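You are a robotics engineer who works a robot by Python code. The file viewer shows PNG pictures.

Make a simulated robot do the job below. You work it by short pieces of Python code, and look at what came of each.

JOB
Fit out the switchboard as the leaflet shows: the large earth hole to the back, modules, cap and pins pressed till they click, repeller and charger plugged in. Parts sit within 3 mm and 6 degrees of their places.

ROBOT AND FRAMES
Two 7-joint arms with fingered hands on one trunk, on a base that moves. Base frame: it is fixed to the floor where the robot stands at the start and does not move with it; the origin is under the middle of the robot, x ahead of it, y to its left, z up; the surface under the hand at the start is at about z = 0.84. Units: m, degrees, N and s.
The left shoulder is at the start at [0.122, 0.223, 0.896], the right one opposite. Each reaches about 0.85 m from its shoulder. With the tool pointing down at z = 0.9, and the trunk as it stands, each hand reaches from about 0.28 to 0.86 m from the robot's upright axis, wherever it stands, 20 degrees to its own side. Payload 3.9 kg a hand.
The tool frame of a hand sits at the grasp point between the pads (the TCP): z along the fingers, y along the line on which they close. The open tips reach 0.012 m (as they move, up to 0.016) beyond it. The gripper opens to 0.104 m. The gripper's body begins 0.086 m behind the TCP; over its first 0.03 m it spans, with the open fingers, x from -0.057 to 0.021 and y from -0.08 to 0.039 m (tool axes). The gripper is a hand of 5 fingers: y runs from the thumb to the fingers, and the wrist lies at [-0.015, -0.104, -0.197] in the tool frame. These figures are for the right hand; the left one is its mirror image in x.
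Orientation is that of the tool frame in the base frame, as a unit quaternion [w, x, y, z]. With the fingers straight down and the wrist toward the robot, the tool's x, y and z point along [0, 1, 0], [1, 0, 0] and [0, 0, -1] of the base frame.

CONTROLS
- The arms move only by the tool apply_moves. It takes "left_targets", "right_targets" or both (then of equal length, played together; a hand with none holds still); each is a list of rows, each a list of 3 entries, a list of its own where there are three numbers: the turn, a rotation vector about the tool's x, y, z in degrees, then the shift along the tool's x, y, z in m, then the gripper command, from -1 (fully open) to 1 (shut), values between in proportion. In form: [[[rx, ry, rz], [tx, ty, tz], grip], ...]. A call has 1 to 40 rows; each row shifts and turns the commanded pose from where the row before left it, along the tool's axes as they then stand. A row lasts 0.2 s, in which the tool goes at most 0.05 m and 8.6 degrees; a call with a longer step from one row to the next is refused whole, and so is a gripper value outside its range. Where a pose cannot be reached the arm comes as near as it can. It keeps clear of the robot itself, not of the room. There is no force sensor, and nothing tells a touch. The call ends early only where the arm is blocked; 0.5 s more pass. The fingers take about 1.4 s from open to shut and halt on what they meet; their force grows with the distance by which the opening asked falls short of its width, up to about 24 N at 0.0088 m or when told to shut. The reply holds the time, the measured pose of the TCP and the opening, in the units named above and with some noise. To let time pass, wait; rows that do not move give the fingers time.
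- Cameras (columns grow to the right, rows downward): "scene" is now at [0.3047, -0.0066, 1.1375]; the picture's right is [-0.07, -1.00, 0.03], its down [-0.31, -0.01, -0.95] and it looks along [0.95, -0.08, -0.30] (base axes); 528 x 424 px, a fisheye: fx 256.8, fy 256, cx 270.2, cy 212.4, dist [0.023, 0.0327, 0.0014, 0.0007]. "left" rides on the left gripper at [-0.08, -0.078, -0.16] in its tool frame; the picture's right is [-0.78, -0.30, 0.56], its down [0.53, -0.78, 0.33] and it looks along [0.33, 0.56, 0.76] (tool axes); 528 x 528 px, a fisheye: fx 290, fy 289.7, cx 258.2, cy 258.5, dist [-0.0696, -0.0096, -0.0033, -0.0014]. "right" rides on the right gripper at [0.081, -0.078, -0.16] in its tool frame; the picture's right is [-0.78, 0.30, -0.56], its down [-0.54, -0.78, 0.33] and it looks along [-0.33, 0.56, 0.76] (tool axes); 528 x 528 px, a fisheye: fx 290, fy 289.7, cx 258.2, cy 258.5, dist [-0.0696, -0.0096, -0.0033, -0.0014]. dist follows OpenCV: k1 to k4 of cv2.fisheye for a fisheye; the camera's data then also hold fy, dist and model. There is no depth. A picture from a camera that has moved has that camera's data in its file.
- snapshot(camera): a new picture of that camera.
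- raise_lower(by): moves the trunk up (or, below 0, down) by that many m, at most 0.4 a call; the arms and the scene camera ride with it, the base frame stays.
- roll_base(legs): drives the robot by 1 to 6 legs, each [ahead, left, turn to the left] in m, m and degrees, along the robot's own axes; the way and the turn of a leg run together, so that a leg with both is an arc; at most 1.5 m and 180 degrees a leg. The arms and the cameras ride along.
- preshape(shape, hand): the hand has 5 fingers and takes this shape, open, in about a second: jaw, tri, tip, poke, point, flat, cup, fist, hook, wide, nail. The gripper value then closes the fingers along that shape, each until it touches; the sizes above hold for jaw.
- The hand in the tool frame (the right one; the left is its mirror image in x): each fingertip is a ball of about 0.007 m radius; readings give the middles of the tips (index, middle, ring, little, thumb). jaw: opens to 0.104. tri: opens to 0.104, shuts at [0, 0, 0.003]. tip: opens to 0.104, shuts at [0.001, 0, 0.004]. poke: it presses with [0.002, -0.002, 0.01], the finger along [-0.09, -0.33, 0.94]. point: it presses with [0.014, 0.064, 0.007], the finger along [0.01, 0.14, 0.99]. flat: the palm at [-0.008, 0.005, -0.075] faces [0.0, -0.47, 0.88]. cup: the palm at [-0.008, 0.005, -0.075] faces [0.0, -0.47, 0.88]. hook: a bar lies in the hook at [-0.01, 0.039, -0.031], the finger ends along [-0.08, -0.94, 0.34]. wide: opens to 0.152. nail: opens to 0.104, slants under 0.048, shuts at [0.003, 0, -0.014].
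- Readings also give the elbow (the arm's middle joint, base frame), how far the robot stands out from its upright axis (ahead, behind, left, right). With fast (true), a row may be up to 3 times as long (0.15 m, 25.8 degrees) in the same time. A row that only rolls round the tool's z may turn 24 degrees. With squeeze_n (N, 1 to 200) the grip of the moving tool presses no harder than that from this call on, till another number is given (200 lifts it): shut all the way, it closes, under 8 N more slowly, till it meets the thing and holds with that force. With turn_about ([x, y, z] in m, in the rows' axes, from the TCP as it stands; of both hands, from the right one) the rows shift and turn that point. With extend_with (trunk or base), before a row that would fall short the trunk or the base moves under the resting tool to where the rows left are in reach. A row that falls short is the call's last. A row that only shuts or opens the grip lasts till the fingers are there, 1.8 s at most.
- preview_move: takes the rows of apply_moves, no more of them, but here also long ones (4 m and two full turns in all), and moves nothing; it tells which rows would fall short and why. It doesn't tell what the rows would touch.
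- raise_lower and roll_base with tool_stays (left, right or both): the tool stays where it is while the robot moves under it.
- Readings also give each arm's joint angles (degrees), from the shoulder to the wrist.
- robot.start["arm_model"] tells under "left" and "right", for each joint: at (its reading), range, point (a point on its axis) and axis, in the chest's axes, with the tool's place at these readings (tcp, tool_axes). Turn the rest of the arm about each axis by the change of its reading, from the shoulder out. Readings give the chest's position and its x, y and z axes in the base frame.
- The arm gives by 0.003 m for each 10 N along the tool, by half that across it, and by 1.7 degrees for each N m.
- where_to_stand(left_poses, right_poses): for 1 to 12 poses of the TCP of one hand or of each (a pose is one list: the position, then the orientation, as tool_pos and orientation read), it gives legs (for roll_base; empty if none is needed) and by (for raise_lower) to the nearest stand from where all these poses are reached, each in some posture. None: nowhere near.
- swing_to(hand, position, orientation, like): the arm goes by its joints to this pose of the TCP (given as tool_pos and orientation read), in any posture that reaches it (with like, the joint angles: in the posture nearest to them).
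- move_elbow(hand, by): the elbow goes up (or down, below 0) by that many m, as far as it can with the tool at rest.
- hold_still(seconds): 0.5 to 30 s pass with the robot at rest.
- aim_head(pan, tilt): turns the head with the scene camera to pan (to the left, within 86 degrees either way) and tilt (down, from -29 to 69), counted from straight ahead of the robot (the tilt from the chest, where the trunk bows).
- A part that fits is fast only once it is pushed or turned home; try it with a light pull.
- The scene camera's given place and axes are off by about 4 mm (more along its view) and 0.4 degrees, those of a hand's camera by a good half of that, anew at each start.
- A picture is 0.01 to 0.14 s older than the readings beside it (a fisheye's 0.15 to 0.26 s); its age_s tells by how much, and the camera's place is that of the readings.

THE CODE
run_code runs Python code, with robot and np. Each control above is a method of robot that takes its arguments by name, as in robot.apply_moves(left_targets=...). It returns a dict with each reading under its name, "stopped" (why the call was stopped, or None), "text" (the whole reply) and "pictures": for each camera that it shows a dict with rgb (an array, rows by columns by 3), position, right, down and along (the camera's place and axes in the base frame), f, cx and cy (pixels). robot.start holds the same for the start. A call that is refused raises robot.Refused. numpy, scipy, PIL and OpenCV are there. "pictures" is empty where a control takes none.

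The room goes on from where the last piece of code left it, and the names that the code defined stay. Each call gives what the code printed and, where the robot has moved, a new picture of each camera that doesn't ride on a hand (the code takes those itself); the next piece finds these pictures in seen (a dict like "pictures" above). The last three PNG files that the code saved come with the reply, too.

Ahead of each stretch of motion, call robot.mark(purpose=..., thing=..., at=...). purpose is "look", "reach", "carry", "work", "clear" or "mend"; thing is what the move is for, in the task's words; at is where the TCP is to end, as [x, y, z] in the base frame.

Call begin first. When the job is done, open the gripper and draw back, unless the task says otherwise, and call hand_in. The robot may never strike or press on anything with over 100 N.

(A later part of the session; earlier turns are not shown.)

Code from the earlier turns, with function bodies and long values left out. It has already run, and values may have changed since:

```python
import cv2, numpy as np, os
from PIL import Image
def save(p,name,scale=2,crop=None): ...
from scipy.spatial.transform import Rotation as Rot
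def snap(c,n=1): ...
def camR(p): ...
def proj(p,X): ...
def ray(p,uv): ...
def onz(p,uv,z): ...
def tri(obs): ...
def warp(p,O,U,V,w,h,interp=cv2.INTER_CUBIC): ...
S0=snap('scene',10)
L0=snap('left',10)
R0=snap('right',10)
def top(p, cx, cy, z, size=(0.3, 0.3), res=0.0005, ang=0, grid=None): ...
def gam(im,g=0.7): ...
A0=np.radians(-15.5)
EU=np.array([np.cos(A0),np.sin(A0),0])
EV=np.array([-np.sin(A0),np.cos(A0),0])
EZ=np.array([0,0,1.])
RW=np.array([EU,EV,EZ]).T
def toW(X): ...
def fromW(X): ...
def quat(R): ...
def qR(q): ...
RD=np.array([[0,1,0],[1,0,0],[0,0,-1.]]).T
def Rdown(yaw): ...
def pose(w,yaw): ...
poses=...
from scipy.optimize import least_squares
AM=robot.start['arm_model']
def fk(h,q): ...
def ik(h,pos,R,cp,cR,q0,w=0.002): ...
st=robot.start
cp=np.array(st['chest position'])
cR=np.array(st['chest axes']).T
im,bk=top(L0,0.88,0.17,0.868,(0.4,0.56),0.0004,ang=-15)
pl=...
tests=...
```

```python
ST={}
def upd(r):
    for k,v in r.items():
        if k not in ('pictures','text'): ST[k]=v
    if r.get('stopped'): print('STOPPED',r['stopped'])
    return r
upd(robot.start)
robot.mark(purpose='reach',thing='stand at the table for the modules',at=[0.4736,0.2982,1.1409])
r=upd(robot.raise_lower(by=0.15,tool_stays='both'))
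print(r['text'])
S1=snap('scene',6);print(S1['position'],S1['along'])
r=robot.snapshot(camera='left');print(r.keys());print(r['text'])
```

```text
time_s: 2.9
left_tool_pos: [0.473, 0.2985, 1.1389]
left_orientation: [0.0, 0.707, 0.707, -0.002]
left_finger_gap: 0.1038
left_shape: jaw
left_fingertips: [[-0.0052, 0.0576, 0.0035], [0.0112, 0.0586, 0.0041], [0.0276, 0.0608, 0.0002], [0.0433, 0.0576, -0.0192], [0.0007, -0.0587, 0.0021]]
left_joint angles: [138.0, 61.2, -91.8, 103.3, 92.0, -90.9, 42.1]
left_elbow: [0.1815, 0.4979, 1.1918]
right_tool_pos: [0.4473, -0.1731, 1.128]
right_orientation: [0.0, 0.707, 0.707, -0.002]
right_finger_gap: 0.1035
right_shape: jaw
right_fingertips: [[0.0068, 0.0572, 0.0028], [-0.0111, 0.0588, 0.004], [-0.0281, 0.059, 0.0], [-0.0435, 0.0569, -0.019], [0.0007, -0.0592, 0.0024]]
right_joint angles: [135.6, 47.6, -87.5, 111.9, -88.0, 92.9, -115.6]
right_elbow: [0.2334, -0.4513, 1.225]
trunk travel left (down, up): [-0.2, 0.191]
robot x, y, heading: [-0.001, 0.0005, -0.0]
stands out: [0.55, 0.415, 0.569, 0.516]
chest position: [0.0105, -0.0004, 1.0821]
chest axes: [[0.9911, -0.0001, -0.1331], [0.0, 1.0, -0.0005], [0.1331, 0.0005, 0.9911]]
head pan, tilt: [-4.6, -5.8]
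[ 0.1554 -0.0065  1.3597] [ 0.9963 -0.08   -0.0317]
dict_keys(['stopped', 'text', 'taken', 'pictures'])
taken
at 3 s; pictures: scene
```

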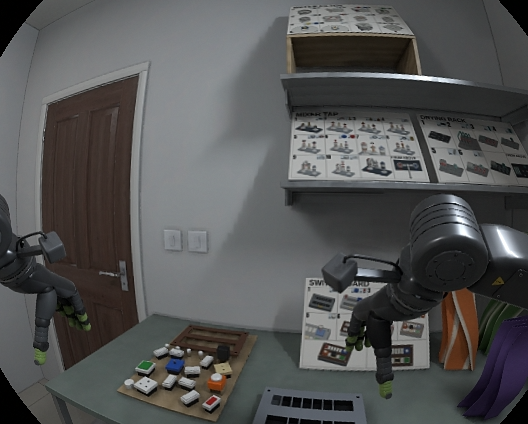

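```python
cp=np.array(ST['chest position']);cR=np.array(ST['chest axes']).T
tests=[([0.655,-0.045,0.89],0),([0.585,-0.045,0.89],0),([0.55,-0.085,0.89],0),([0.655,0.115,0.95],0),([0.62,0.27,0.865],-20),([0.735,0.44,0.865],5),([0.78,0.53,0.865],-30),([0.80,0.477,0.865],-90),([0.80,0.477,0.865],90),([0.925,0.41,0.86],0),([0.67,0.37,0.865],-90),([0.73,0.38,0.865],-60),([0.766,0.3,0.865],-55)]
for (bu,bv,hd) in [(0.17,0.08,-15.5),(0.17,0.08,-25),(0.17,0.13,-25)]:
    Rb=Rot.from_euler('z',hd,degrees=True).as_matrix()
    c2=fromW([bu,bv,0])+Rb@cp; R2=Rb@cR
    print('stand',bu,bv,hd)
    for w,y in tests:
        q,e,el=ik('left',fromW(w),Rdown(y-15.5),c2,R2,np.array([120,40,-70,60,97,-80,34.]))
        print(w,y,np.round(q),round(e,1),toW(el))
```

```text
stand 0.17 0.08 -15.5
[0.655, -0.045, 0.89] 0 [107.  -2. -98.  91.  62. -84.  97.] 0.0 [0.5399 0.2698 1.1294]
[0.585, -0.045, 0.89] 0 [ 113.   -4. -101.  103.   67.  -86.  110.] 0.0 [0.5324 0.2596 1.1593]
[0.55, -0.085, 0.89] 0 [ 114.  -12. -100.  100.   69.  -89.  114.] 0.0 [0.5218 0.2134 1.1622]
[0.655, 0.115, 0.95] 0 [115.  26. -96. 113.  68. -84.  89.] 0.0 [0.5069 0.4292 1.1658]
[0.62, 0.27, 0.865] -20 [ 85.  63. -78. 129.  58. -68.  49.] 0.0 [0.3812 0.5848 1.0441]
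[0.735, 0.44, 0.865] 5 [ 84.  66. -76. 100.  61. -64.  43.] 0.0 [0.3656 0.5936 1.0477]
[0.78, 0.53, 0.865] -30 [ 80.  59. -62.  61.  96. -65. -34.] 0.0 [0.3964 0.5735 1.0312]
[0.8, 0.477, 0.865] -90 [  94.   28.  -61.    7.   97. -100. -108.] 12.9 [0.5145 0.4418 1.0711]
[0.8, 0.477, 0.865] 90 [ 101.   34. -100.   57.   62.  -99.  112.] 0.0 [0.4994 0.47   1.0886]
[0.925, 0.41, 0.86] 0 [ 87.  25. -58.  33.  60. -59.   4.] 0.0 [0.5185 0.4257 1.0334]
[0.67, 0.37, 0.865] -90 [ 82.  59. -69.  83. 115. -82. -68.] 0.0 [0.3995 0.5718 1.0333]
[0.73, 0.38, 0.865] -60 [ 83.  58. -71.  81. 106. -67. -42.] 0.0 [0.4031 0.5698 1.0368]
[0.766, 0.3, 0.865] -55 [ 84.  47. -71.  80.  96. -64. -27.] 0.0 [0.4493 0.5293 1.0282]
stand 0.17 0.08 -25
[0.655, -0.045, 0.89] 0 [ 110.    8. -102.  100.   64.  -85.  104.] 0.0 [0.5736 0.2664 1.1451]
[0.585, -0.045, 0.89] 0 [ 115.    5. -104.  110.   69.  -88.  117.] 0.0 [0.5649 0.2484 1.1717]
[0.55, -0.085, 0.89] 0 [ 117.   -4. -103.  107.   72.  -89.  121.] 0.0 [0.5511 0.1984 1.1799]
[0.655, 0.115, 0.95] 0 [114.  38. -95. 121.  67. -90.  92.] 0.0 [0.5401 0.4327 1.1517]
[0.62, 0.27, 0.865] -20 [ 76.  78. -70. 136.  58. -68.  52.] 0.0 [0.3888 0.5892 1.0509]
[0.735, 0.44, 0.865] 5 [ 75.  82. -68. 107.  62. -63.  45.] 0.0 [0.3679 0.5984 1.0591]
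[0.78, 0.53, 0.865] -30 [ 74.  76. -62.  70. 102. -61. -32.] 0.0 [0.3945 0.5863 1.0483]
[0.8, 0.477, 0.865] -90 [  94.   40.  -72.    7.  109. -104. -109.] 0.4 [0.545  0.4421 1.0693]
[0.8, 0.477, 0.865] 90 [ 103.   51. -103.   70.   63. -101.  117.] 0.0 [0.51   0.4953 1.095 ]
[0.925, 0.41, 0.86] 0 [ 83.  46. -62.  52.  63. -61.  14.] 0.0 [0.5229 0.4715 1.0251]
[0.67, 0.37, 0.865] -90 [ 73.  75. -62.  91. 118. -79. -68.] 0.0 [0.4023 0.5817 1.0421]
[0.73, 0.38, 0.865] -60 [ 75.  74. -64.  90. 107. -65. -41.] 0.0 [0.4061 0.58   1.0438]
[0.766, 0.3, 0.865] -55 [ 82.  63. -71.  89.  97. -61. -24.] 0.0 [0.4571 0.5459 1.0389]
stand 0.17 0.13 -25
[0.655, -0.045, 0.89] 0 [ 109.   -0. -100.   90.   65.  -86.  102.] 0.0 [0.568  0.2684 1.1363]
[0.585, -0.045, 0.89] 0 [ 114.   -3. -103.  100.   70.  -88.  114.] 0.0 [0.5571 0.2526 1.1647]
[0.55, -0.085, 0.89] 0 [ 114.  -12. -101.   95.   72.  -90.  117.] 0.0 [0.5404 0.2074 1.1635]
[0.655, 0.115, 0.95] 0 [116.  29. -97. 115.  69. -89.  97.] 0.0 [0.5554 0.4321 1.1685]
[0.62, 0.27, 0.865] -20 [ 85.  68. -80. 136.  54. -73.  61.] 0.0 [0.4403 0.6099 1.0504]
[0.735, 0.44, 0.865] 5 [ 78.  77. -70. 111.  57. -68.  53.] 0.0 [0.3945 0.6366 1.0522]
[0.78, 0.53, 0.865] -30 [ 75.  76. -65.  79.  97. -58. -22.] 0.0 [0.397  0.6351 1.0487]
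[0.8, 0.477, 0.865] -90 [ 88.  49. -68.  37. 112. -96. -92.] 0.0 [0.5157 0.5366 1.0477]
[0.8, 0.477, 0.865] 90 [ 106.   46. -108.   72.   69. -102.  123.] 0.0 [0.5256 0.5225 1.1069]
[0.925, 0.41, 0.86] 0 [ 84.  43. -66.  57.  60. -62.  22.] 0.0 [0.5311 0.5091 1.0266]
[0.67, 0.37, 0.865] -90 [ 80.  71. -70.  96. 116. -74. -61.] 0.0 [0.4208 0.622  1.046 ]
[0.73, 0.38, 0.865] -60 [ 79.  71. -69.  94. 103. -62. -32.] 0.0 [0.4237 0.6199 1.0433]
[0.766, 0.3, 0.865] -55 [ 84.  59. -74.  92.  93. -59. -16.] 0.0 [0.4782 0.5774 1.0385]
at 3 s; pictures: none, as the robot has not moved
```

```python
robot.mark(purpose='reach',thing='stand at the table for the modules',at=[0.748,0.13,1.139])
r=upd(robot.roll_base(legs=[[0.177,0.101,-25]]))
print(r['text'])
r=upd(robot.aim_head(pan=20,tilt=38))
print(toW([*ST['robot x, y, heading'][:2],0]))
S1=snap('scene',8);L1=snap('left',8);R1=snap('right',8)
save(gam(S1['rgb']),'s.png',3);save(L1,'l.png',2);save(gam(R1['rgb']),'r.png',2)
```

```text
time_s: 5.0
left_tool_pos: [0.7541, 0.125, 1.1399]
left_orientation: [-0.001, 0.844, 0.536, -0.002]
left_finger_gap: 0.1038
left_shape: jaw
left_fingertips: [[-0.0052, 0.0576, 0.0035], [0.0112, 0.0586, 0.0041], [0.0276, 0.0608, 0.0002], [0.0433, 0.0576, -0.0192], [0.0007, -0.0587, 0.0021]]
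left_joint angles: [138.1, 61.2, -91.7, 103.1, 92.0, -91.0, 42.0]
left_elbow: [0.5754, 0.4342, 1.19]
right_tool_pos: [0.53, -0.2893, 1.1266]
right_orientation: [0.0, 0.845, 0.535, -0.003]
right_finger_gap: 0.1035
right_shape: jaw
right_fingertips: [[0.0068, 0.0572, 0.0028], [-0.0111, 0.0588, 0.004], [-0.0281, 0.059, 0.0], [-0.0435, 0.0569, -0.019], [0.0007, -0.0592, 0.0024]]
right_joint angles: [135.7, 47.5, -87.5, 111.9, -88.0, 92.9, -115.6]
right_elbow: [0.218, -0.4492, 1.2229]
trunk travel left (down, up): [-0.199, 0.192]
robot x, y, heading: [0.1924, 0.0559, -25.2]
stands out: [0.551, 0.415, 0.569, 0.515]
chest position: [0.207, 0.0541, 1.0822]
chest axes: [[0.8965, -0.4222, -0.1343], [0.426, 0.9047, -0.0008], [0.1219, -0.0566, 0.9909]]
head pan, tilt: [-4.6, -5.8]
[0.1704 0.1053 0.    ]
at 7 s; pictures: scene, s.png, l.png, r.png
```

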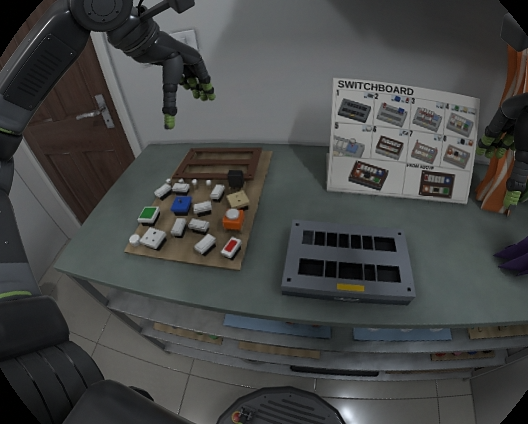

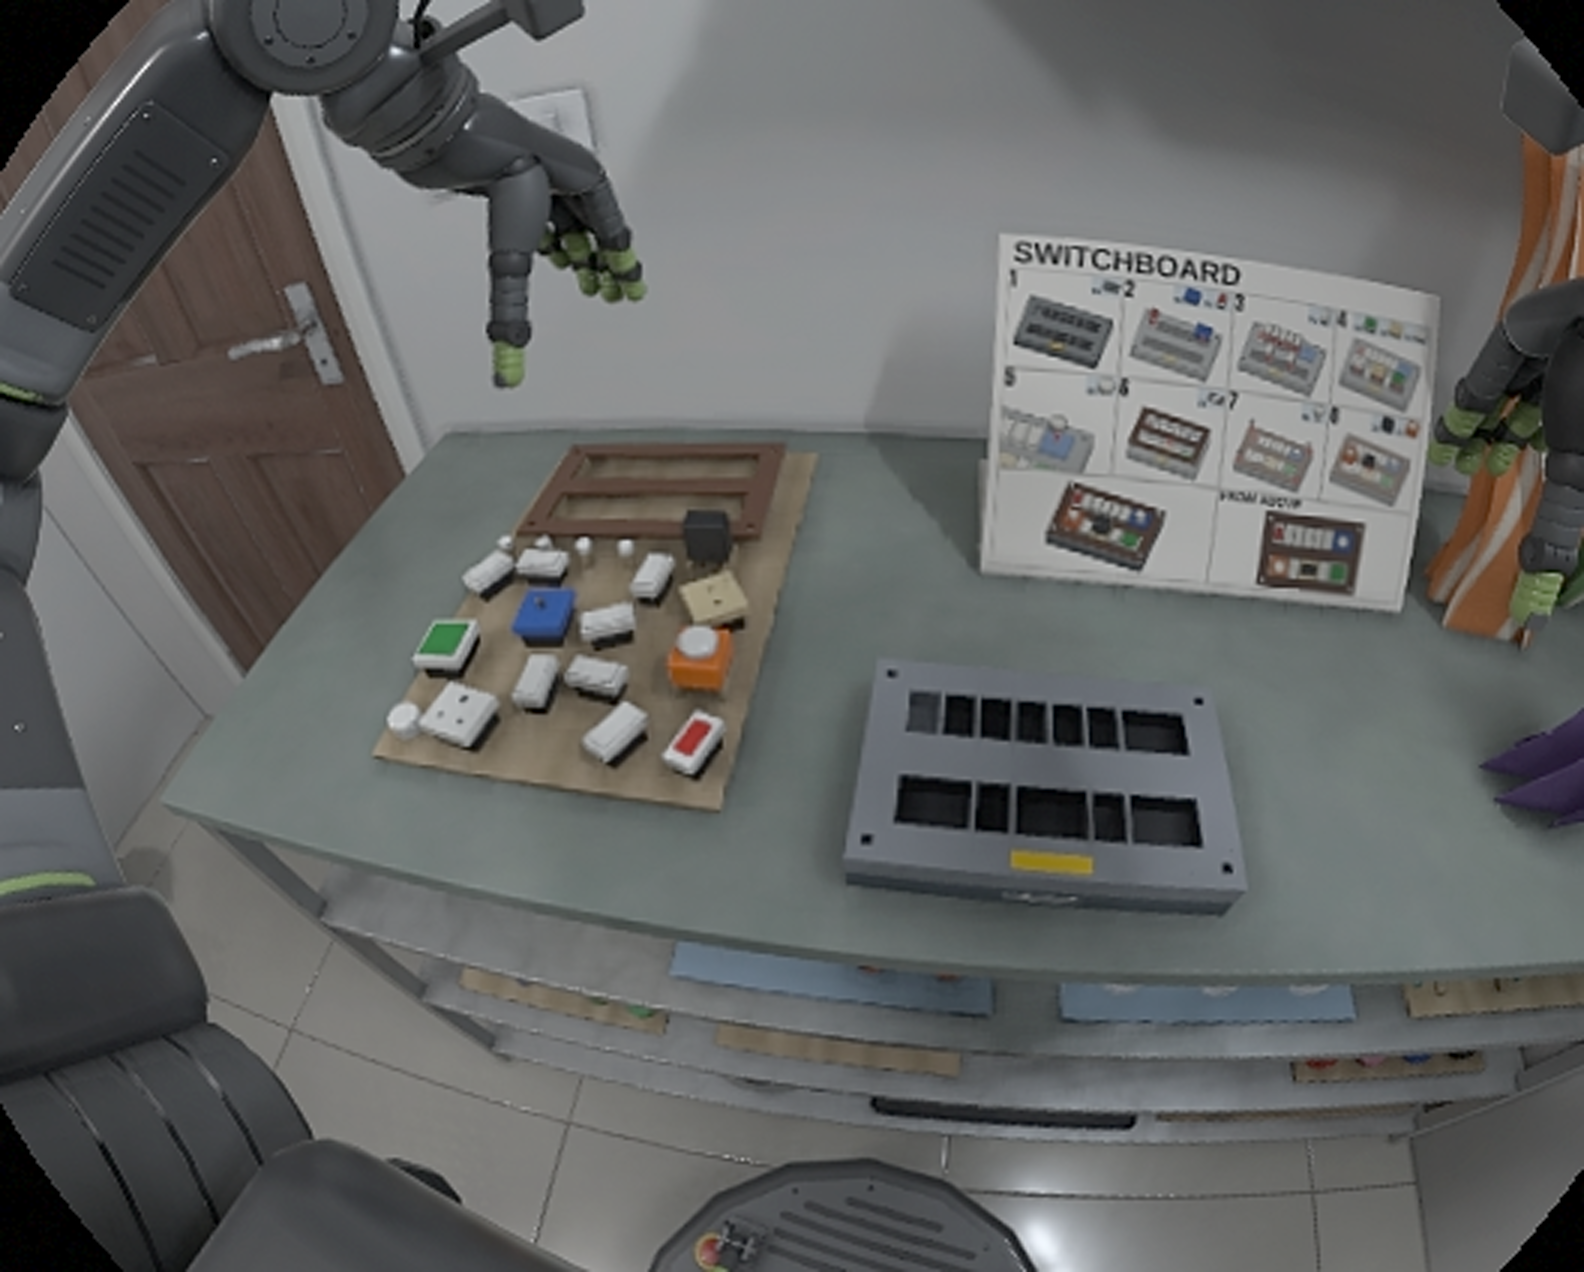

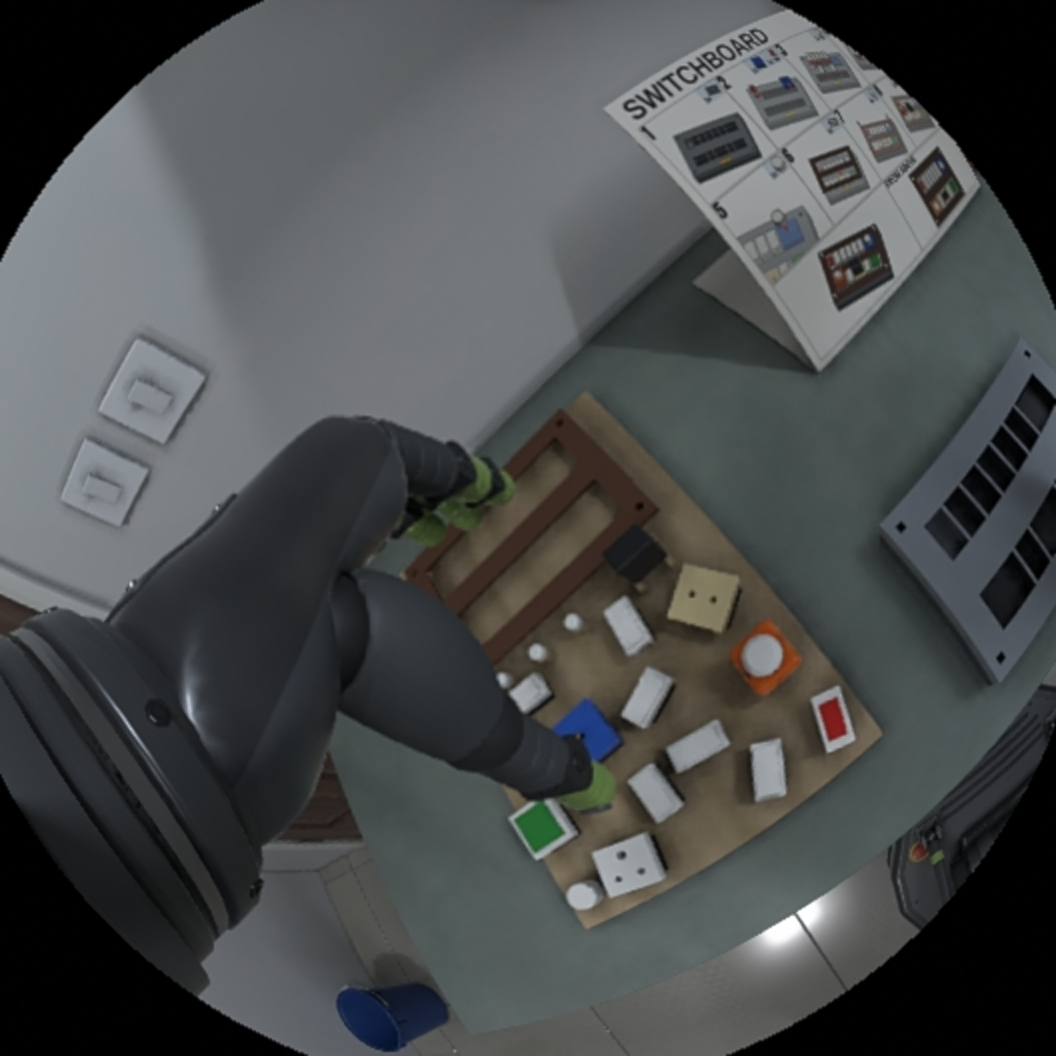

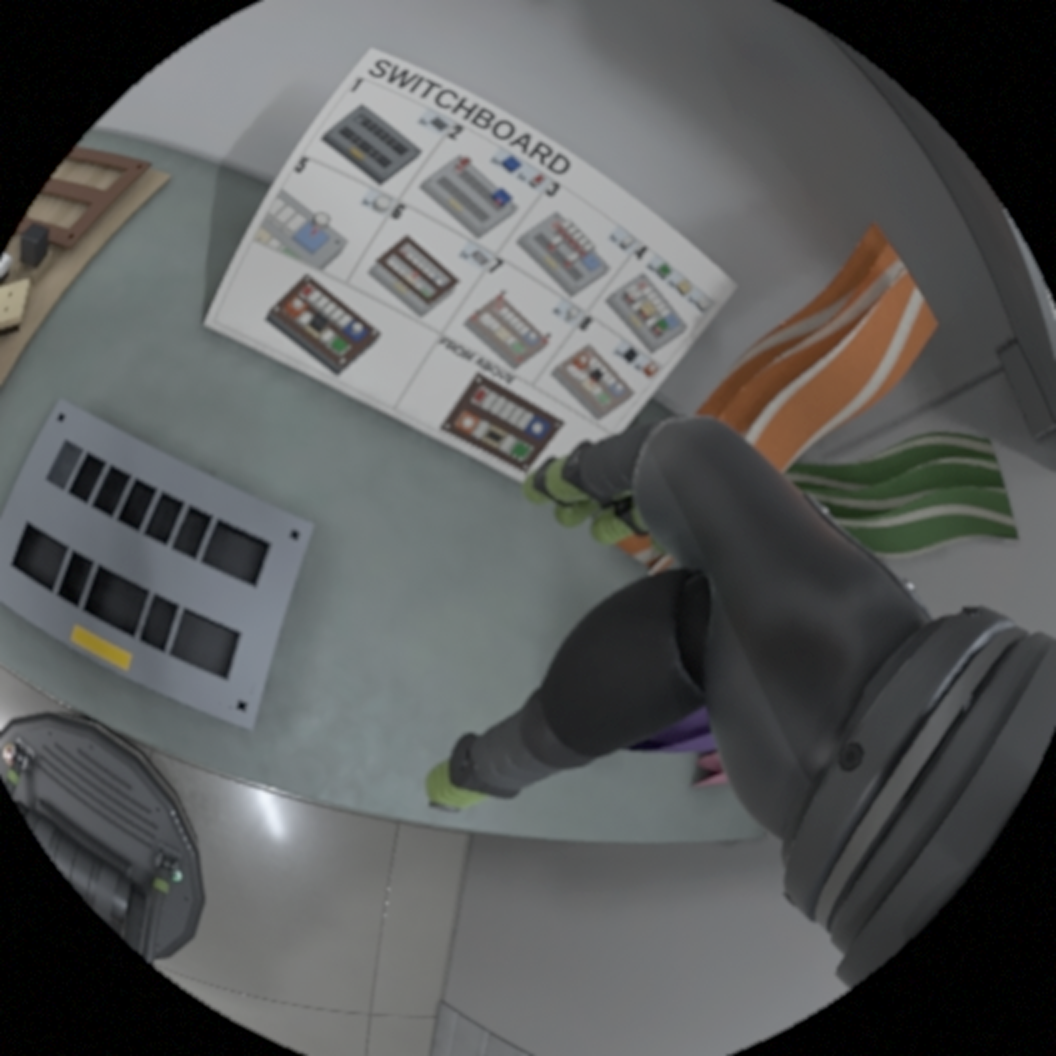

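```python
for i in range(4):
    p=robot.snapshot(camera='left')['pictures']['left'];print(p['position'],p['along'])
def topW(p,u,v,z,size=(0.3,0.3),res=0.0005,ang=0,grid=0.01,g=1.0):
    a=np.radians(ang); ex=np.array([np.cos(a),np.sin(a),0]); ey=np.array([-np.sin(a),np.cos(a),0])
    w=int(round(size[0]/res)); h=int(round(size[1]/res))
    O=np.array([u,v,z])+ex*size[1]/2+ey*size[0]/2
    im=warp(p,fromW(O),fromW(-ey*res),fromW(-ex*res),w,h)
    if g!=1: im=gam(im,g)
    im=np.ascontiguousarray(im)
    if grid and ang==0:
        for uu in np.arange(np.ceil((u-size[1]/2)/grid),np.floor((u+size[1]/2)/grid)+1)*grid:
            y=int(round((O[0]-uu)/res)); cv2.line(im,(0,y),(8,y),(255,255,0),1); cv2.putText(im,'%d'%round(uu*1000),(10,y+4),0,0.4,(255,255,0),1)
        for vv in np.arange(np.ceil((v-size[0]/2)/grid),np.floor((v+size[0]/2)/grid)+1)*grid:
            x=int(round((O[1]-vv)/res)); cv2.line(im,(x,0),(x,8),(255,255,0),1); cv2.putText(im,'%d'%round(vv*1000),(x-12,20),0,0.4,(255,255,0),1)
    return im,(lambda x,y:O-ey*res*x-ex*res*y)
im,bk=topW(L1,0.73,0.40,0.868,(0.32,0.32),0.00025,grid=0.02); Image.fromarray(im).save('a.png')
TL=np.array([0.97472513,-0.19163173,1.10877029]);BL=np.array([0.8355252,-0.15432681,0.85035534]);TR=np.array([0.84215933,-0.56408408,1.1145134])
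print(np.linalg.norm(TR-TL),np.linalg.norm(BL-TL))
im=warp(R1,TL,(TR-TL)/1400,(BL-TL)/1050,1500,1100);Image.fromarray(gam(im)).save('b.png')
```

```text
[0.6487 0.0863 1.3011] [ 0.6434  0.0646 -0.7628]
[0.6487 0.0863 1.3011] [ 0.6434  0.0646 -0.7628]
[0.6487 0.0863 1.3011] [ 0.6434  0.0646 -0.7628]
[0.6487 0.0863 1.3011] [ 0.6434  0.0646 -0.7628]
0.39538263449807026 0.29588268613035446
at 7 s; pictures: a.png, b.png
```

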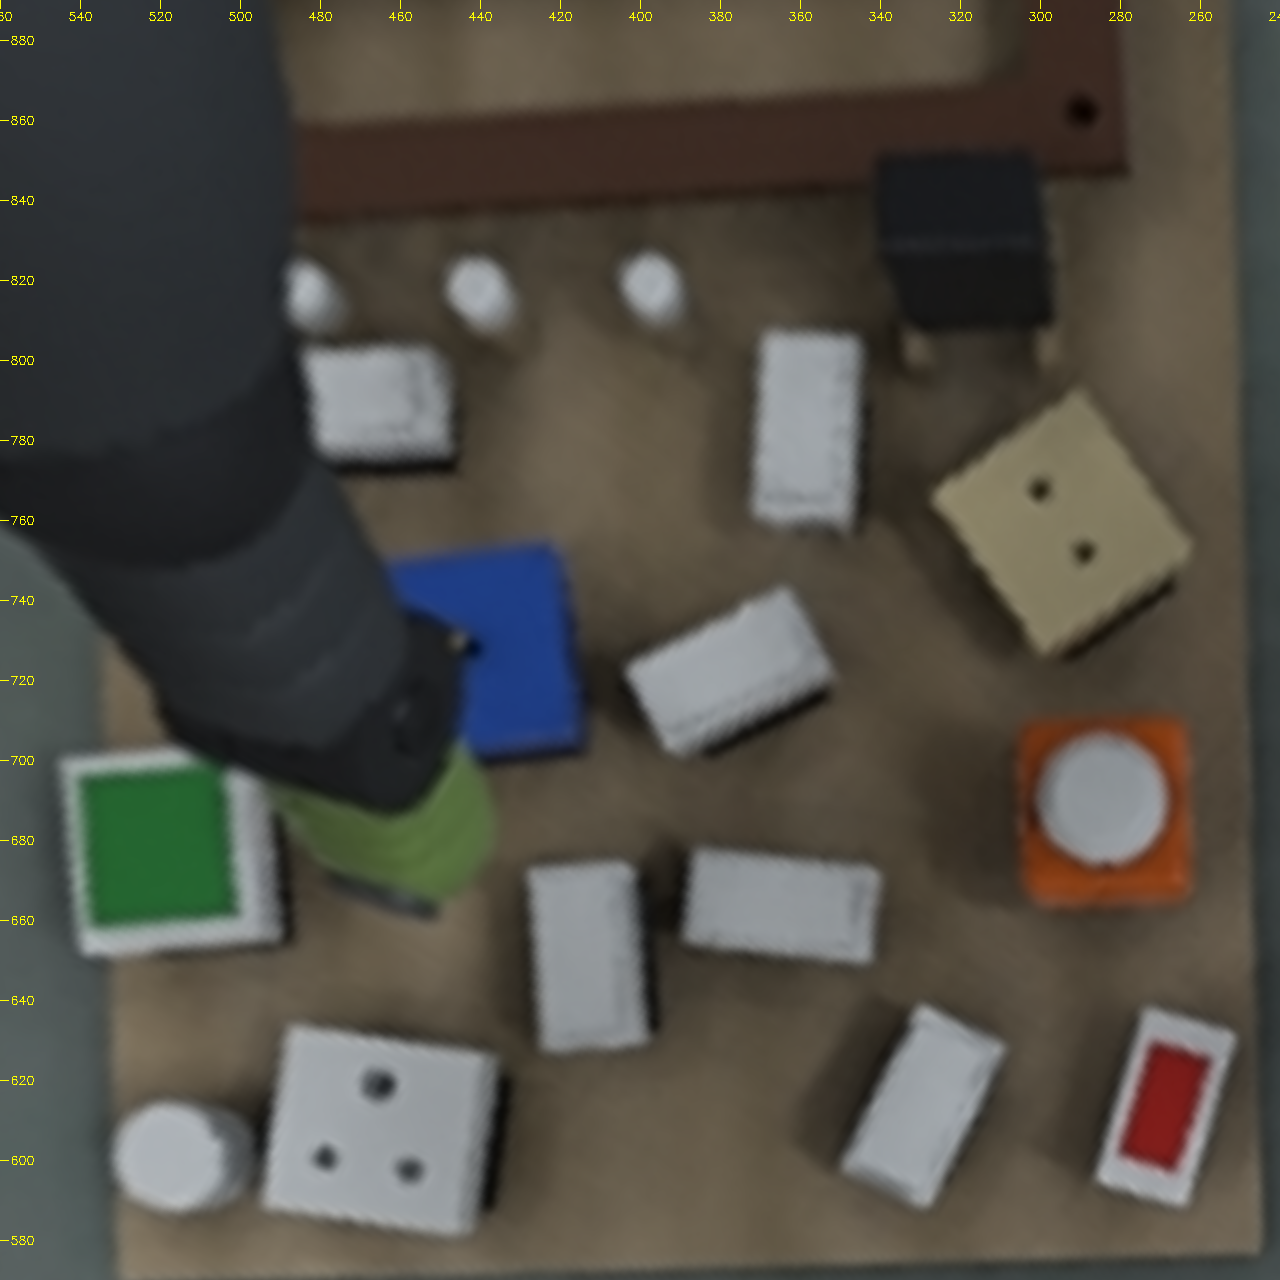

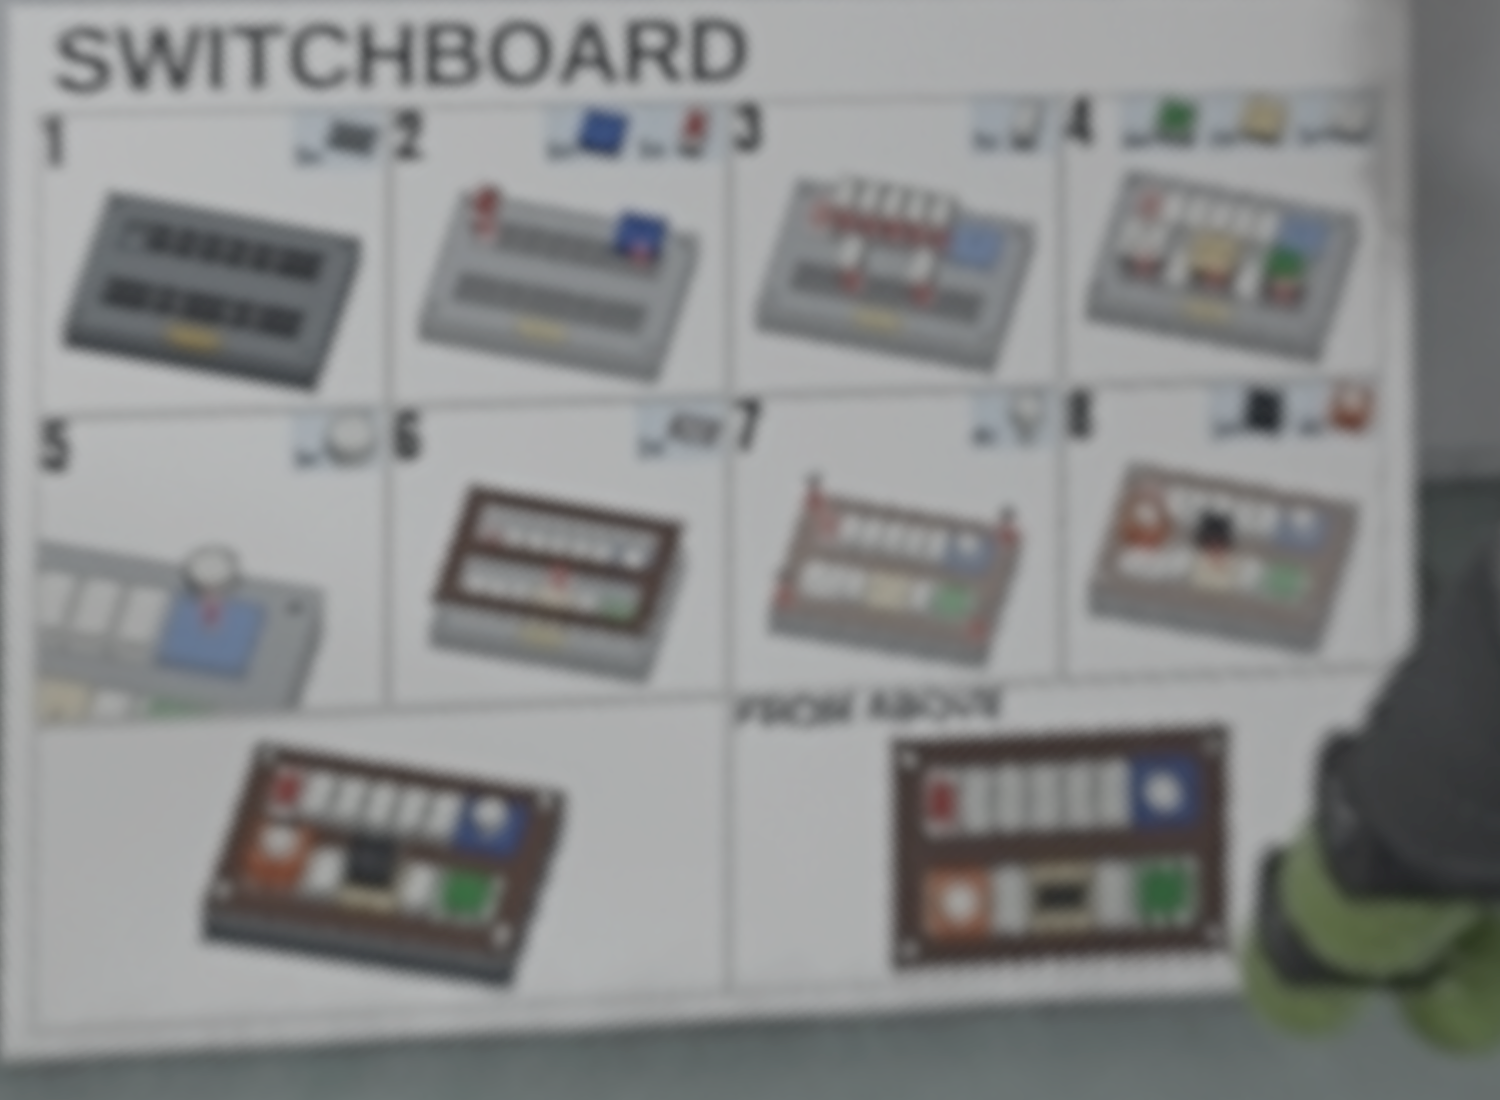

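```python
lib=r'''
import cv2, numpy as np
from PIL import Image
from scipy.optimize import least_squares
from scipy.ndimage import map_coordinates, gaussian_filter1d
CORR={'scene':np.zeros(6),'left':np.zeros(6),'right':np.zeros(6)}
def rv(v): return cv2.Rodrigues(np.asarray(v,float).reshape(3,1))[0]
def Rz(d):
    a=np.radians(d);c,s=np.cos(a),np.sin(a);return np.array([[c,-s,0],[s,c,0],[0,0,1.]])
def PW(p,corr=None,wd=None):
    """picture with corrected pose in the table frame; corr=(mm,mm,mm,deg,deg,deg) in camera axes; wd=(mm,mm,deg) world shift"""
    if corr is None: corr=CORR[p['cam']]
    if '_R' not in p: p['_R']=RW.T@camR(p); p['_t']=toW(p['position'])
    R=p['_R']; t=p['_t']+R@(np.asarray(corr[:3])*1e-3); R=R@rv(np.radians(corr[3:]))
    if wd is None: wd=p.get('wd')
    if wd is not None:
        Q=Rz(wd[2]); t=Q@t+np.array([wd[0],wd[1],0])*1e-3; R=Q@R
    q=dict(p); q['position']=t;q['right'],q['down'],q['along']=R.T; q['R']=R
    return q
def prj(q,X):
    X=np.asarray(X,float); c=(X-q['position'])@q['R']
    r=np.hypot(c[...,0],c[...,1])+1e-12; th=np.arctan2(r,c[...,2]); k=q['dist']; t2=th*th
    td=th*(1+t2*(k[0]+t2*(k[1]+t2*(k[2]+t2*k[3]))))/r
    return np.stack([q['f']*td*c[...,0]+q['cx'],q['fy']*td*c[...,1]+q['cy']],-1)
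def seg(a,b,n,m=0.12):
    a=np.asarray(a,float);b=np.asarray(b,float);t=np.linspace(m,1-m,n)[:,None] if n>1 else np.array([[.5]])
    d=(b-a)/np.linalg.norm(b-a)
    return np.c_[a+(b-a)*t,np.tile(d,(n,1))]
def rect(cx,cy,z,lx,ly,nx,ny,m=0.12):
    """counter-clockwise from above: inside is to the left of the tangent"""
    c=[(cx-lx/2,cy-ly/2,z),(cx+lx/2,cy-ly/2,z),(cx+lx/2,cy+ly/2,z),(cx-lx/2,cy+ly/2,z)]
    return np.vstack([seg(c[i],c[(i+1)%4],[nx,ny][i%2],m) for i in range(4)])
def circ(cx,cy,z,r,n):
    a=np.arange(n)*2*np.pi/n
    return np.c_[cx+r*np.cos(a),cy+r*np.sin(a),np.full(n,z),-np.sin(a),np.cos(a),np.zeros(n)]
def pol(E,s): return np.c_[E,np.full(len(E),s)]
def place(E,t,R):
    F=E.copy();F[:,:3]=E[:,:3]@R.T+t;F[:,3:6]=E[:,3:6]@R.T;return F
def hidden(q,X,boxes=(),caps=()):
    o=q['position'];D=X-o;L=np.linalg.norm(D,axis=1);D=D/L[:,None];h=np.zeros(len(X),bool)
    for (c,R,hs) in boxes:
        oo=R.T@(o-c);dd=D@R;dd=np.where(np.abs(dd)<1e-9,1e-9,dd)
        t1=(-np.asarray(hs)-oo)/dd;t2=(np.asarray(hs)-oo)/dd
        tn=np.minimum(t1,t2).max(1);tf=np.maximum(t1,t2).min(1)
        h|=(tn<tf)&(tn<L-0.0004)&(tf>0)
    for (c,r) in caps:
        t=D@(c-o);d2=np.sum((c-o)**2)-t*t
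        h|=(d2<r*r)&(t<L+r*0.5)&(t>0)
    return h
def measure(q,E,w=3.0,thr=6,vis=None,sig=0.5):
    """E: N x 7 (point, tangent, polarity: +1 left of the tangent brighter, -1 darker, 0 any)"""
    uv=prj(q,E[:,:3]);t=prj(q,E[:,:3]+E[:,3:6]*1e-4)-uv;tl=np.linalg.norm(t,axis=1);t/=tl[:,None]+1e-12
    n=np.c_[t[:,1],-t[:,0]]
    s=np.arange(-w-1.5,w+1.51,0.25);im=q['frgb'];H,W_=im.shape[:2]
    key='_sp'
    if key not in q['store']:
        from scipy.ndimage import spline_filter
        q['store'][key]=[spline_filter(im[...,c].astype(np.float64),3) for c in range(3)]
    pr=0
    for a in (-0.8,0,0.8):
        xy=uv[:,None]+n[:,None]*s[None,:,None]+t[:,None]*a
        pr=pr+np.stack([map_coordinates(q['store'][key][c],[xy[...,1],xy[...,0]],order=3,prefilter=False,mode='nearest') for c in range(3)],-1)/3
    g=gaussian_filter1d(pr,sig/0.25,axis=1,order=1,mode='nearest')*4
    mag=np.sqrt((g**2).mean(-1));sg=g.mean(-1)
    P_=E[:,6][:,None]
    mag=np.where((P_!=0)&(sg*P_<0),0,mag)
    pk=np.zeros_like(mag,bool);pk[:,1:-1]=(mag[:,1:-1]>=mag[:,:-2])&(mag[:,1:-1]>mag[:,2:])
    sc=np.where(pk&(np.abs(s)<=w)[None]&(mag>thr),np.sqrt(mag)*np.exp(-0.5*(s/(w*0.8))**2)[None],0)
    i=np.clip(sc.argmax(1),1,len(s)-2);r=np.arange(len(E))
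    a,b,c=mag[r,i-1],mag[r,i],mag[r,i+1];d=0.5*(a-c)/np.minimum(a-2*b+c,-1e-9)
    off=s[i]+np.clip(d,-1,1)*0.25
    ok=(sc.max(1)>0)&(uv[:,0]>3)&(uv[:,0]<W_-4)&(uv[:,1]>3)&(uv[:,1]<H-4)&(np.hypot(uv[:,0]-q['cx'],uv[:,1]-q['cy'])<(268 if H>500 else 290))
    if vis is not None: ok&=vis
    return dict(i=np.where(ok)[0],m=(uv+n*off[:,None])[ok],n=n[ok],mag=b[ok],off=off[ok])
def resid(q,E,M): return ((prj(q,E[M['i'],:3])-M['m'])*M['n']).sum(1)
def overlay(q,Es,scale=6,pad=12,crop=None,g=0.8,Ms=None,vis=None,maxs=1100):
    if not isinstance(Es,list): Es=[Es]
    uvs=[prj(q,E[:,:3]) for E in Es];al=np.vstack(uvs);H,W_=q['rgb'].shape[:2]
    if crop is None: crop=(int(max(0,al[:,0].min()-pad)),int(max(0,al[:,1].min()-pad)),int(min(W_,al[:,0].max()+pad)),int(min(H,al[:,1].max()+pad)))
    x0,y0,x1,y1=crop;scale=min(scale,maxs/max(x1-x0,y1-y0))
    im=np.ascontiguousarray(gam(cv2.resize(q['rgb'][y0:y1,x0:x1],None,fx=scale,fy=scale,interpolation=cv2.INTER_CUBIC),g))
    cols=[(255,0,255),(0,255,255),(255,160,0),(0,255,0)]
    for k,uv in enumerate(uvs):
        for j,(x,y) in enumerate(uv):
            if vis is not None and vis[k] is not None and not vis[k][j]: continue
            cv2.circle(im,(int(round(((x-x0+.5)*scale-.5)*16)),int(round(((y-y0+.5)*scale-.5)*16))),22,cols[k%4],-1,cv2.LINE_AA,4)
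    return im
def tile(ims,name,cols=None):
    cols=cols or len(ims);rows=[]
    for i in range(0,len(ims),cols):
        r=ims[i:i+cols];h=max(a.shape[0] for a in r)
        rows.append(np.hstack([np.pad(a,((0,h-a.shape[0]),(0,4),(0,0))) for a in r]))
    w=max(a.shape[1] for a in rows)
    Image.fromarray(np.vstack([np.pad(a,((0,4),(0,w-a.shape[1]),(0,0))) for a in rows])).save(name)
def topv(q,u,v,z,size=(0.1,0.1),res=0.0002,ang=0,g=0.8,grid=0.01):
    a=np.radians(ang); ex=np.array([np.cos(a),np.sin(a),0]); ey=np.array([-np.sin(a),np.cos(a),0])
    w=int(round(size[0]/res)); h=int(round(size[1]/res));O=np.array([u,v,z])+ex*size[1]/2+ey*size[0]/2
    im=np.ascontiguousarray(gam(warp(q,O,-ey*res,-ex*res,w,h),g))
    if grid and ang==0:
        for uu in np.arange(np.ceil((u-size[1]/2)/grid),np.floor((u+size[1]/2)/grid)+1)*grid:
            y=int(round((O[0]-uu)/res)); cv2.line(im,(0,y),(8,y),(255,255,0),1); cv2.putText(im,'%d'%round(uu*1000),(10,y+4),0,0.4,(255,255,0),1)
        for vv in np.arange(np.ceil((v-size[0]/2)/grid),np.floor((v+size[0]/2)/grid)+1)*grid:
            x=int(round((O[1]-vv)/res)); cv2.line(im,(x,0),(x,8),(255,255,0),1); cv2.putText(im,'%d'%round(vv*1000),(x-12,20),0,0.4,(255,255,0),1)
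    return im
'''
exec(lib)
_snap0=snap
def snap(c,n=4):
    q=_snap0(c,n); q['store']={}; q['st']=dict(ST); return q
for p in [S0,L0,R0,S1,L1,R1]: p['store']={}
# slots: (row sign, centre in pitches from the middle (left positive), width in pitches)
SL={'ind':(1,3.5,1),'s1':(1,2.5,1),'s2':(1,1.5,1),'s3':(1,0.5,1),'s4':(1,-0.5,1),'s5':(1,-1.5,1),'blue':(1,-3,2),'sock3':(-1,3,2),'s6':(-1,1.5,1),'sock2':(-1,0,2),'s7':(-1,-1.5,1),'green':(-1,-3,2)}
BD=dict(pitch=25,wall=5,sl=35.5,row=36,Lx=165,Ly=250,hx=68,hy=113,hs=6.5,lx=-72,lw=13,ll=51)
def boxE(D,skip=(),holes=True):
    Es=[]
    for k,(r,c,w) in SL.items():
        if k in skip: continue
        Es.append(pol(rect(r*D['row'],c*D['pitch'],0,D['sl'],w*D['pitch']-D['wall'],6,3*w+w-1,0.2),-1))
    o=rect(0,0,0,D['Lx'],D['Ly'],16,24,0.05); Es.append(pol(o,0))
    if holes:
        for a in (-1,1):
            for b in (-1,1): Es.append(pol(rect(a*D['hx'],b*D['hy'],0,D['hs'],D['hs'],1,1),-1))
    Es.append(pol(rect(D['lx'],0,0,D['lw'],D['ll'],2,8,0.25),0))
    E=np.vstack(Es);E[:,:3]*=1e-3;return E
BOX=np.array([0.619,0.028,0.881,-0.5])
def boxW(B,D,**k): return place(boxE(D,**k),B[:3],Rz(B[3]))
tile([overlay(PW(p),boxW(BOX,BD),maxs=600) for p in [S0,L0,R0,S1,L1,R1]],'a.png',3)
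```

```text
at 7 s; pictures: a.png
```

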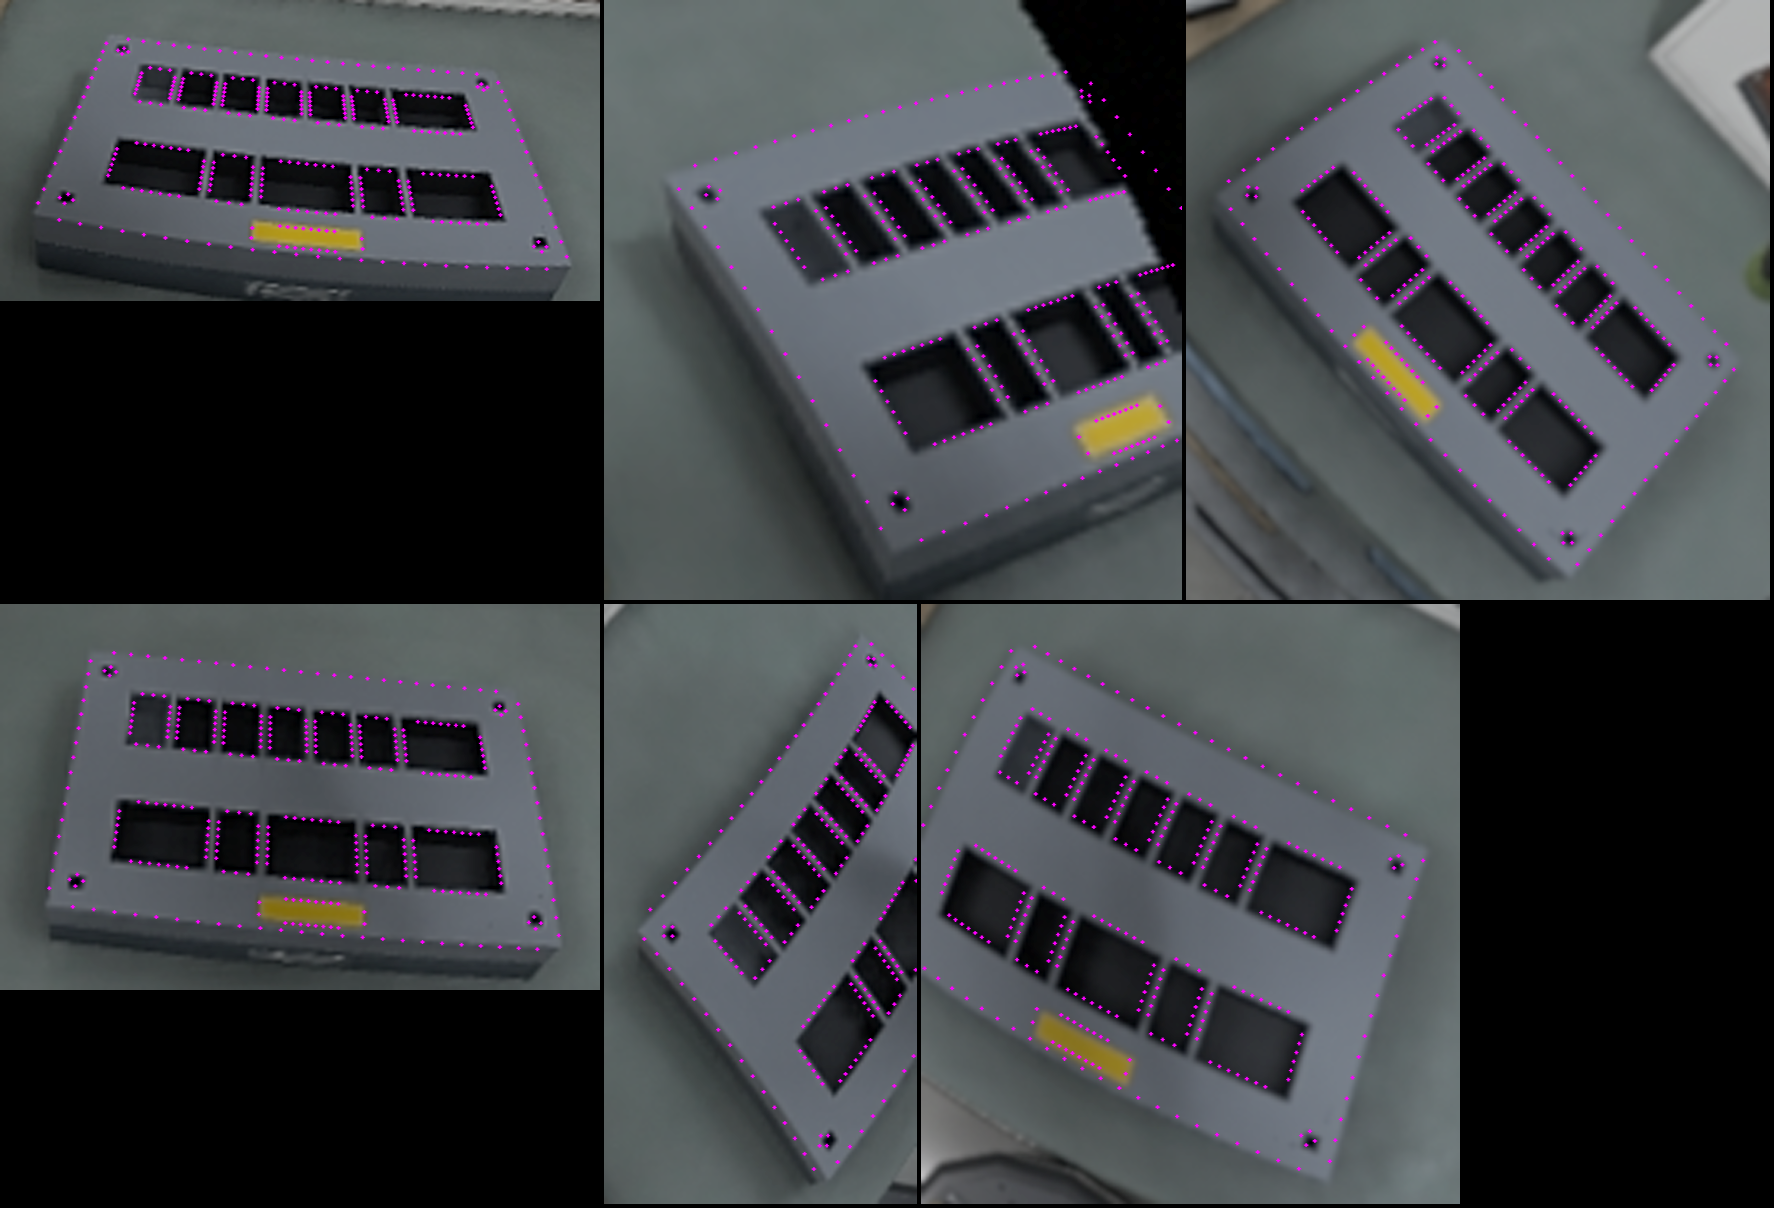

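```python
lib2=r'''
def bundle(par,sig,obs,ws=(3,2,1.5),extra=None,sp=0.3,verbose=True,thr=5):
    """par: dict name->array (start, and prior mean unless in sig as (mean,sd)); sig: dict name->sd array (only these are free).
    obs: list of (picfn(par)->q, Efn(par)->E, visfn(par,q,E) or None, weight)"""
    par={k:np.array(v,float) for k,v in par.items()};names=list(sig)
    mean={};sd={}
    for k in names:
        if isinstance(sig[k],tuple): mean[k]=np.array(sig[k][0],float);s=sig[k][1]
        else: mean[k]=par[k].copy();s=sig[k]
        sd[k]=np.maximum(np.broadcast_to(np.array(s,float),par[k].shape),1e-9)
    def unpack(x):
        P_=dict(par);j=0
        for k in names:
            n=par[k].size;P_[k]=mean[k]+sd[k]*x[j:j+n];j+=n
        return P_
    x=np.concatenate([(par[k]-mean[k])/sd[k] for k in names])
    for w in ws:
        P_=unpack(x);Ms=[]
        for (pf,ef,vf,wt) in obs:
            q=pf(P_);E=ef(P_);Ms.append(measure(q,E,w,thr,None if vf is None else vf(P_,q,E)))
        def res(x):
            P_=unpack(x);return [resid(pf(P_),ef(P_),M) for (pf,ef,vf,wt),M in zip(obs,Ms)]
        WT=np.concatenate([np.full(len(M['i']),o[3]) for o,M in zip(obs,Ms)])
        for it in range(5):
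            r=np.concatenate(res(x));c=max(0.35,w*0.5/(1+it))
            ww=WT/sp/np.sqrt(1+(r/c)**2)
            if it in (0,2):
                J=np.stack([(np.concatenate(res(x+1e-3*e))-r)/1e-3 for e in np.eye(len(x))],1)
            A=np.vstack([J*ww[:,None],np.eye(len(x))]);b=np.r_[r*ww,x]
            if extra is not None:
                e0=extra(unpack(x));Je=np.stack([(extra(unpack(x+1e-3*e))-e0)/1e-3 for e in np.eye(len(x))],1)
                A=np.vstack([A,Je]);b=np.r_[b,e0]
            x=x-np.linalg.lstsq(A,b,rcond=None)[0]
    P_=unpack(x);cov=np.linalg.inv(A.T@A);s=np.sqrt(np.diag(cov));j=0;SD={}
    for k in names:
        n=par[k].size;SD[k]=s[j:j+n]*sd[k];j+=n
    rs=res(x)
    if verbose: print('n/med:',[(len(r),round(float(np.median(np.abs(r))),2) if len(r) else 0) for r in rs])
    return P_,SD,Ms,rs
'''
exec(lib2)
BK=list(BD)
def mkD(P_): return dict(zip(BK,P_['BD']))
par=dict(BOX=BOX,BD=[BD[k] for k in BK],scene=np.zeros(6),left=np.zeros(6),right=np.zeros(6),od=np.zeros(3))
par['BD'][BK.index('lx')]=-70
sig=dict(BOX=[.005,.005,.005,2],BD=2,scene=[3,3,5,.3,.3,.3],left=[1.5,1.5,2.5,.2,.2,.2],right=[1.5,1.5,2.5,.2,.2,.2],od=[3,3,.3])
def pf_(p,first): return lambda P_:PW(p,P_[p['cam']],P_['od'] if first else None)
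obs=[(pf_(p,i<3),lambda P_:boxW(P_['BOX'],mkD(P_)),None,0.5) for i,p in enumerate([S0,L0,R0,S1,L1,R1])]
P1,SD,Ms,rs=bundle(par,sig,obs,ws=(4,3,2,1.5))
for k in sig: print(k,P1[k],SD[k])
print(mkD(P1))
tile([overlay(o[0](P1),o[1](P1),maxs=600) for o in obs],'a.png',3)
```

```text
n/med: [(362, 0.15), (189, 0.13), (354, 0.17), (343, 0.12), (234, 0.1), (348, 0.11)]
BOX [ 0.615   0.0277  0.8805 -0.146 ] [0.0007 0.001  0.0017 0.0817]
BD [ 25.0062   4.3959  35.9482  35.9699 164.9073 249.497   67.9731 112.8339   6.4337 -71.7023  12.3512  50.3797] [0.0767 0.0958 0.1543 0.1221 0.5277 0.7552 0.2939 0.3811 0.2831 0.2606 0.2729 0.5044]
scene [ 2.4193  0.5832 -1.2691 -0.3152 -0.1769  0.3431] [1.1876 1.3957 0.7211 0.1013 0.1088 0.0767]
left [-0.0249  2.0624 -0.7405  0.3263  0.0892  0.3531] [1.2069 1.1115 1.1348 0.0965 0.1406 0.0878]
right [-0.2152  0.511  -2.2091 -0.0402 -0.0821  0.0549] [0.8732 1.0067 0.965  0.0951 0.0896 0.0934]
od [-1.4501 -0.2338  0.033 ] [0.6978 0.8063 0.0686]
{'pitch': np.float64(25.006176444469094), 'wall': np.float64(4.395923655307719), 'sl': np.float64(35.94816007335288), 'row': np.float64(35.96985187152934), 'Lx': np.float64(164.90734725426302), 'Ly': np.float64(249.49698238769952), 'hx': np.float64(67.97312278136359), 'hy': np.float64(112.83387067791605), 'hs': np.float64(6.433699468779772), 'lx': np.float64(-71.70229757529789), 'lw': np.float64(12.351228182709608), 'll': np.float64(50.37967547644335)}
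at 7 s; pictures: a.png
```

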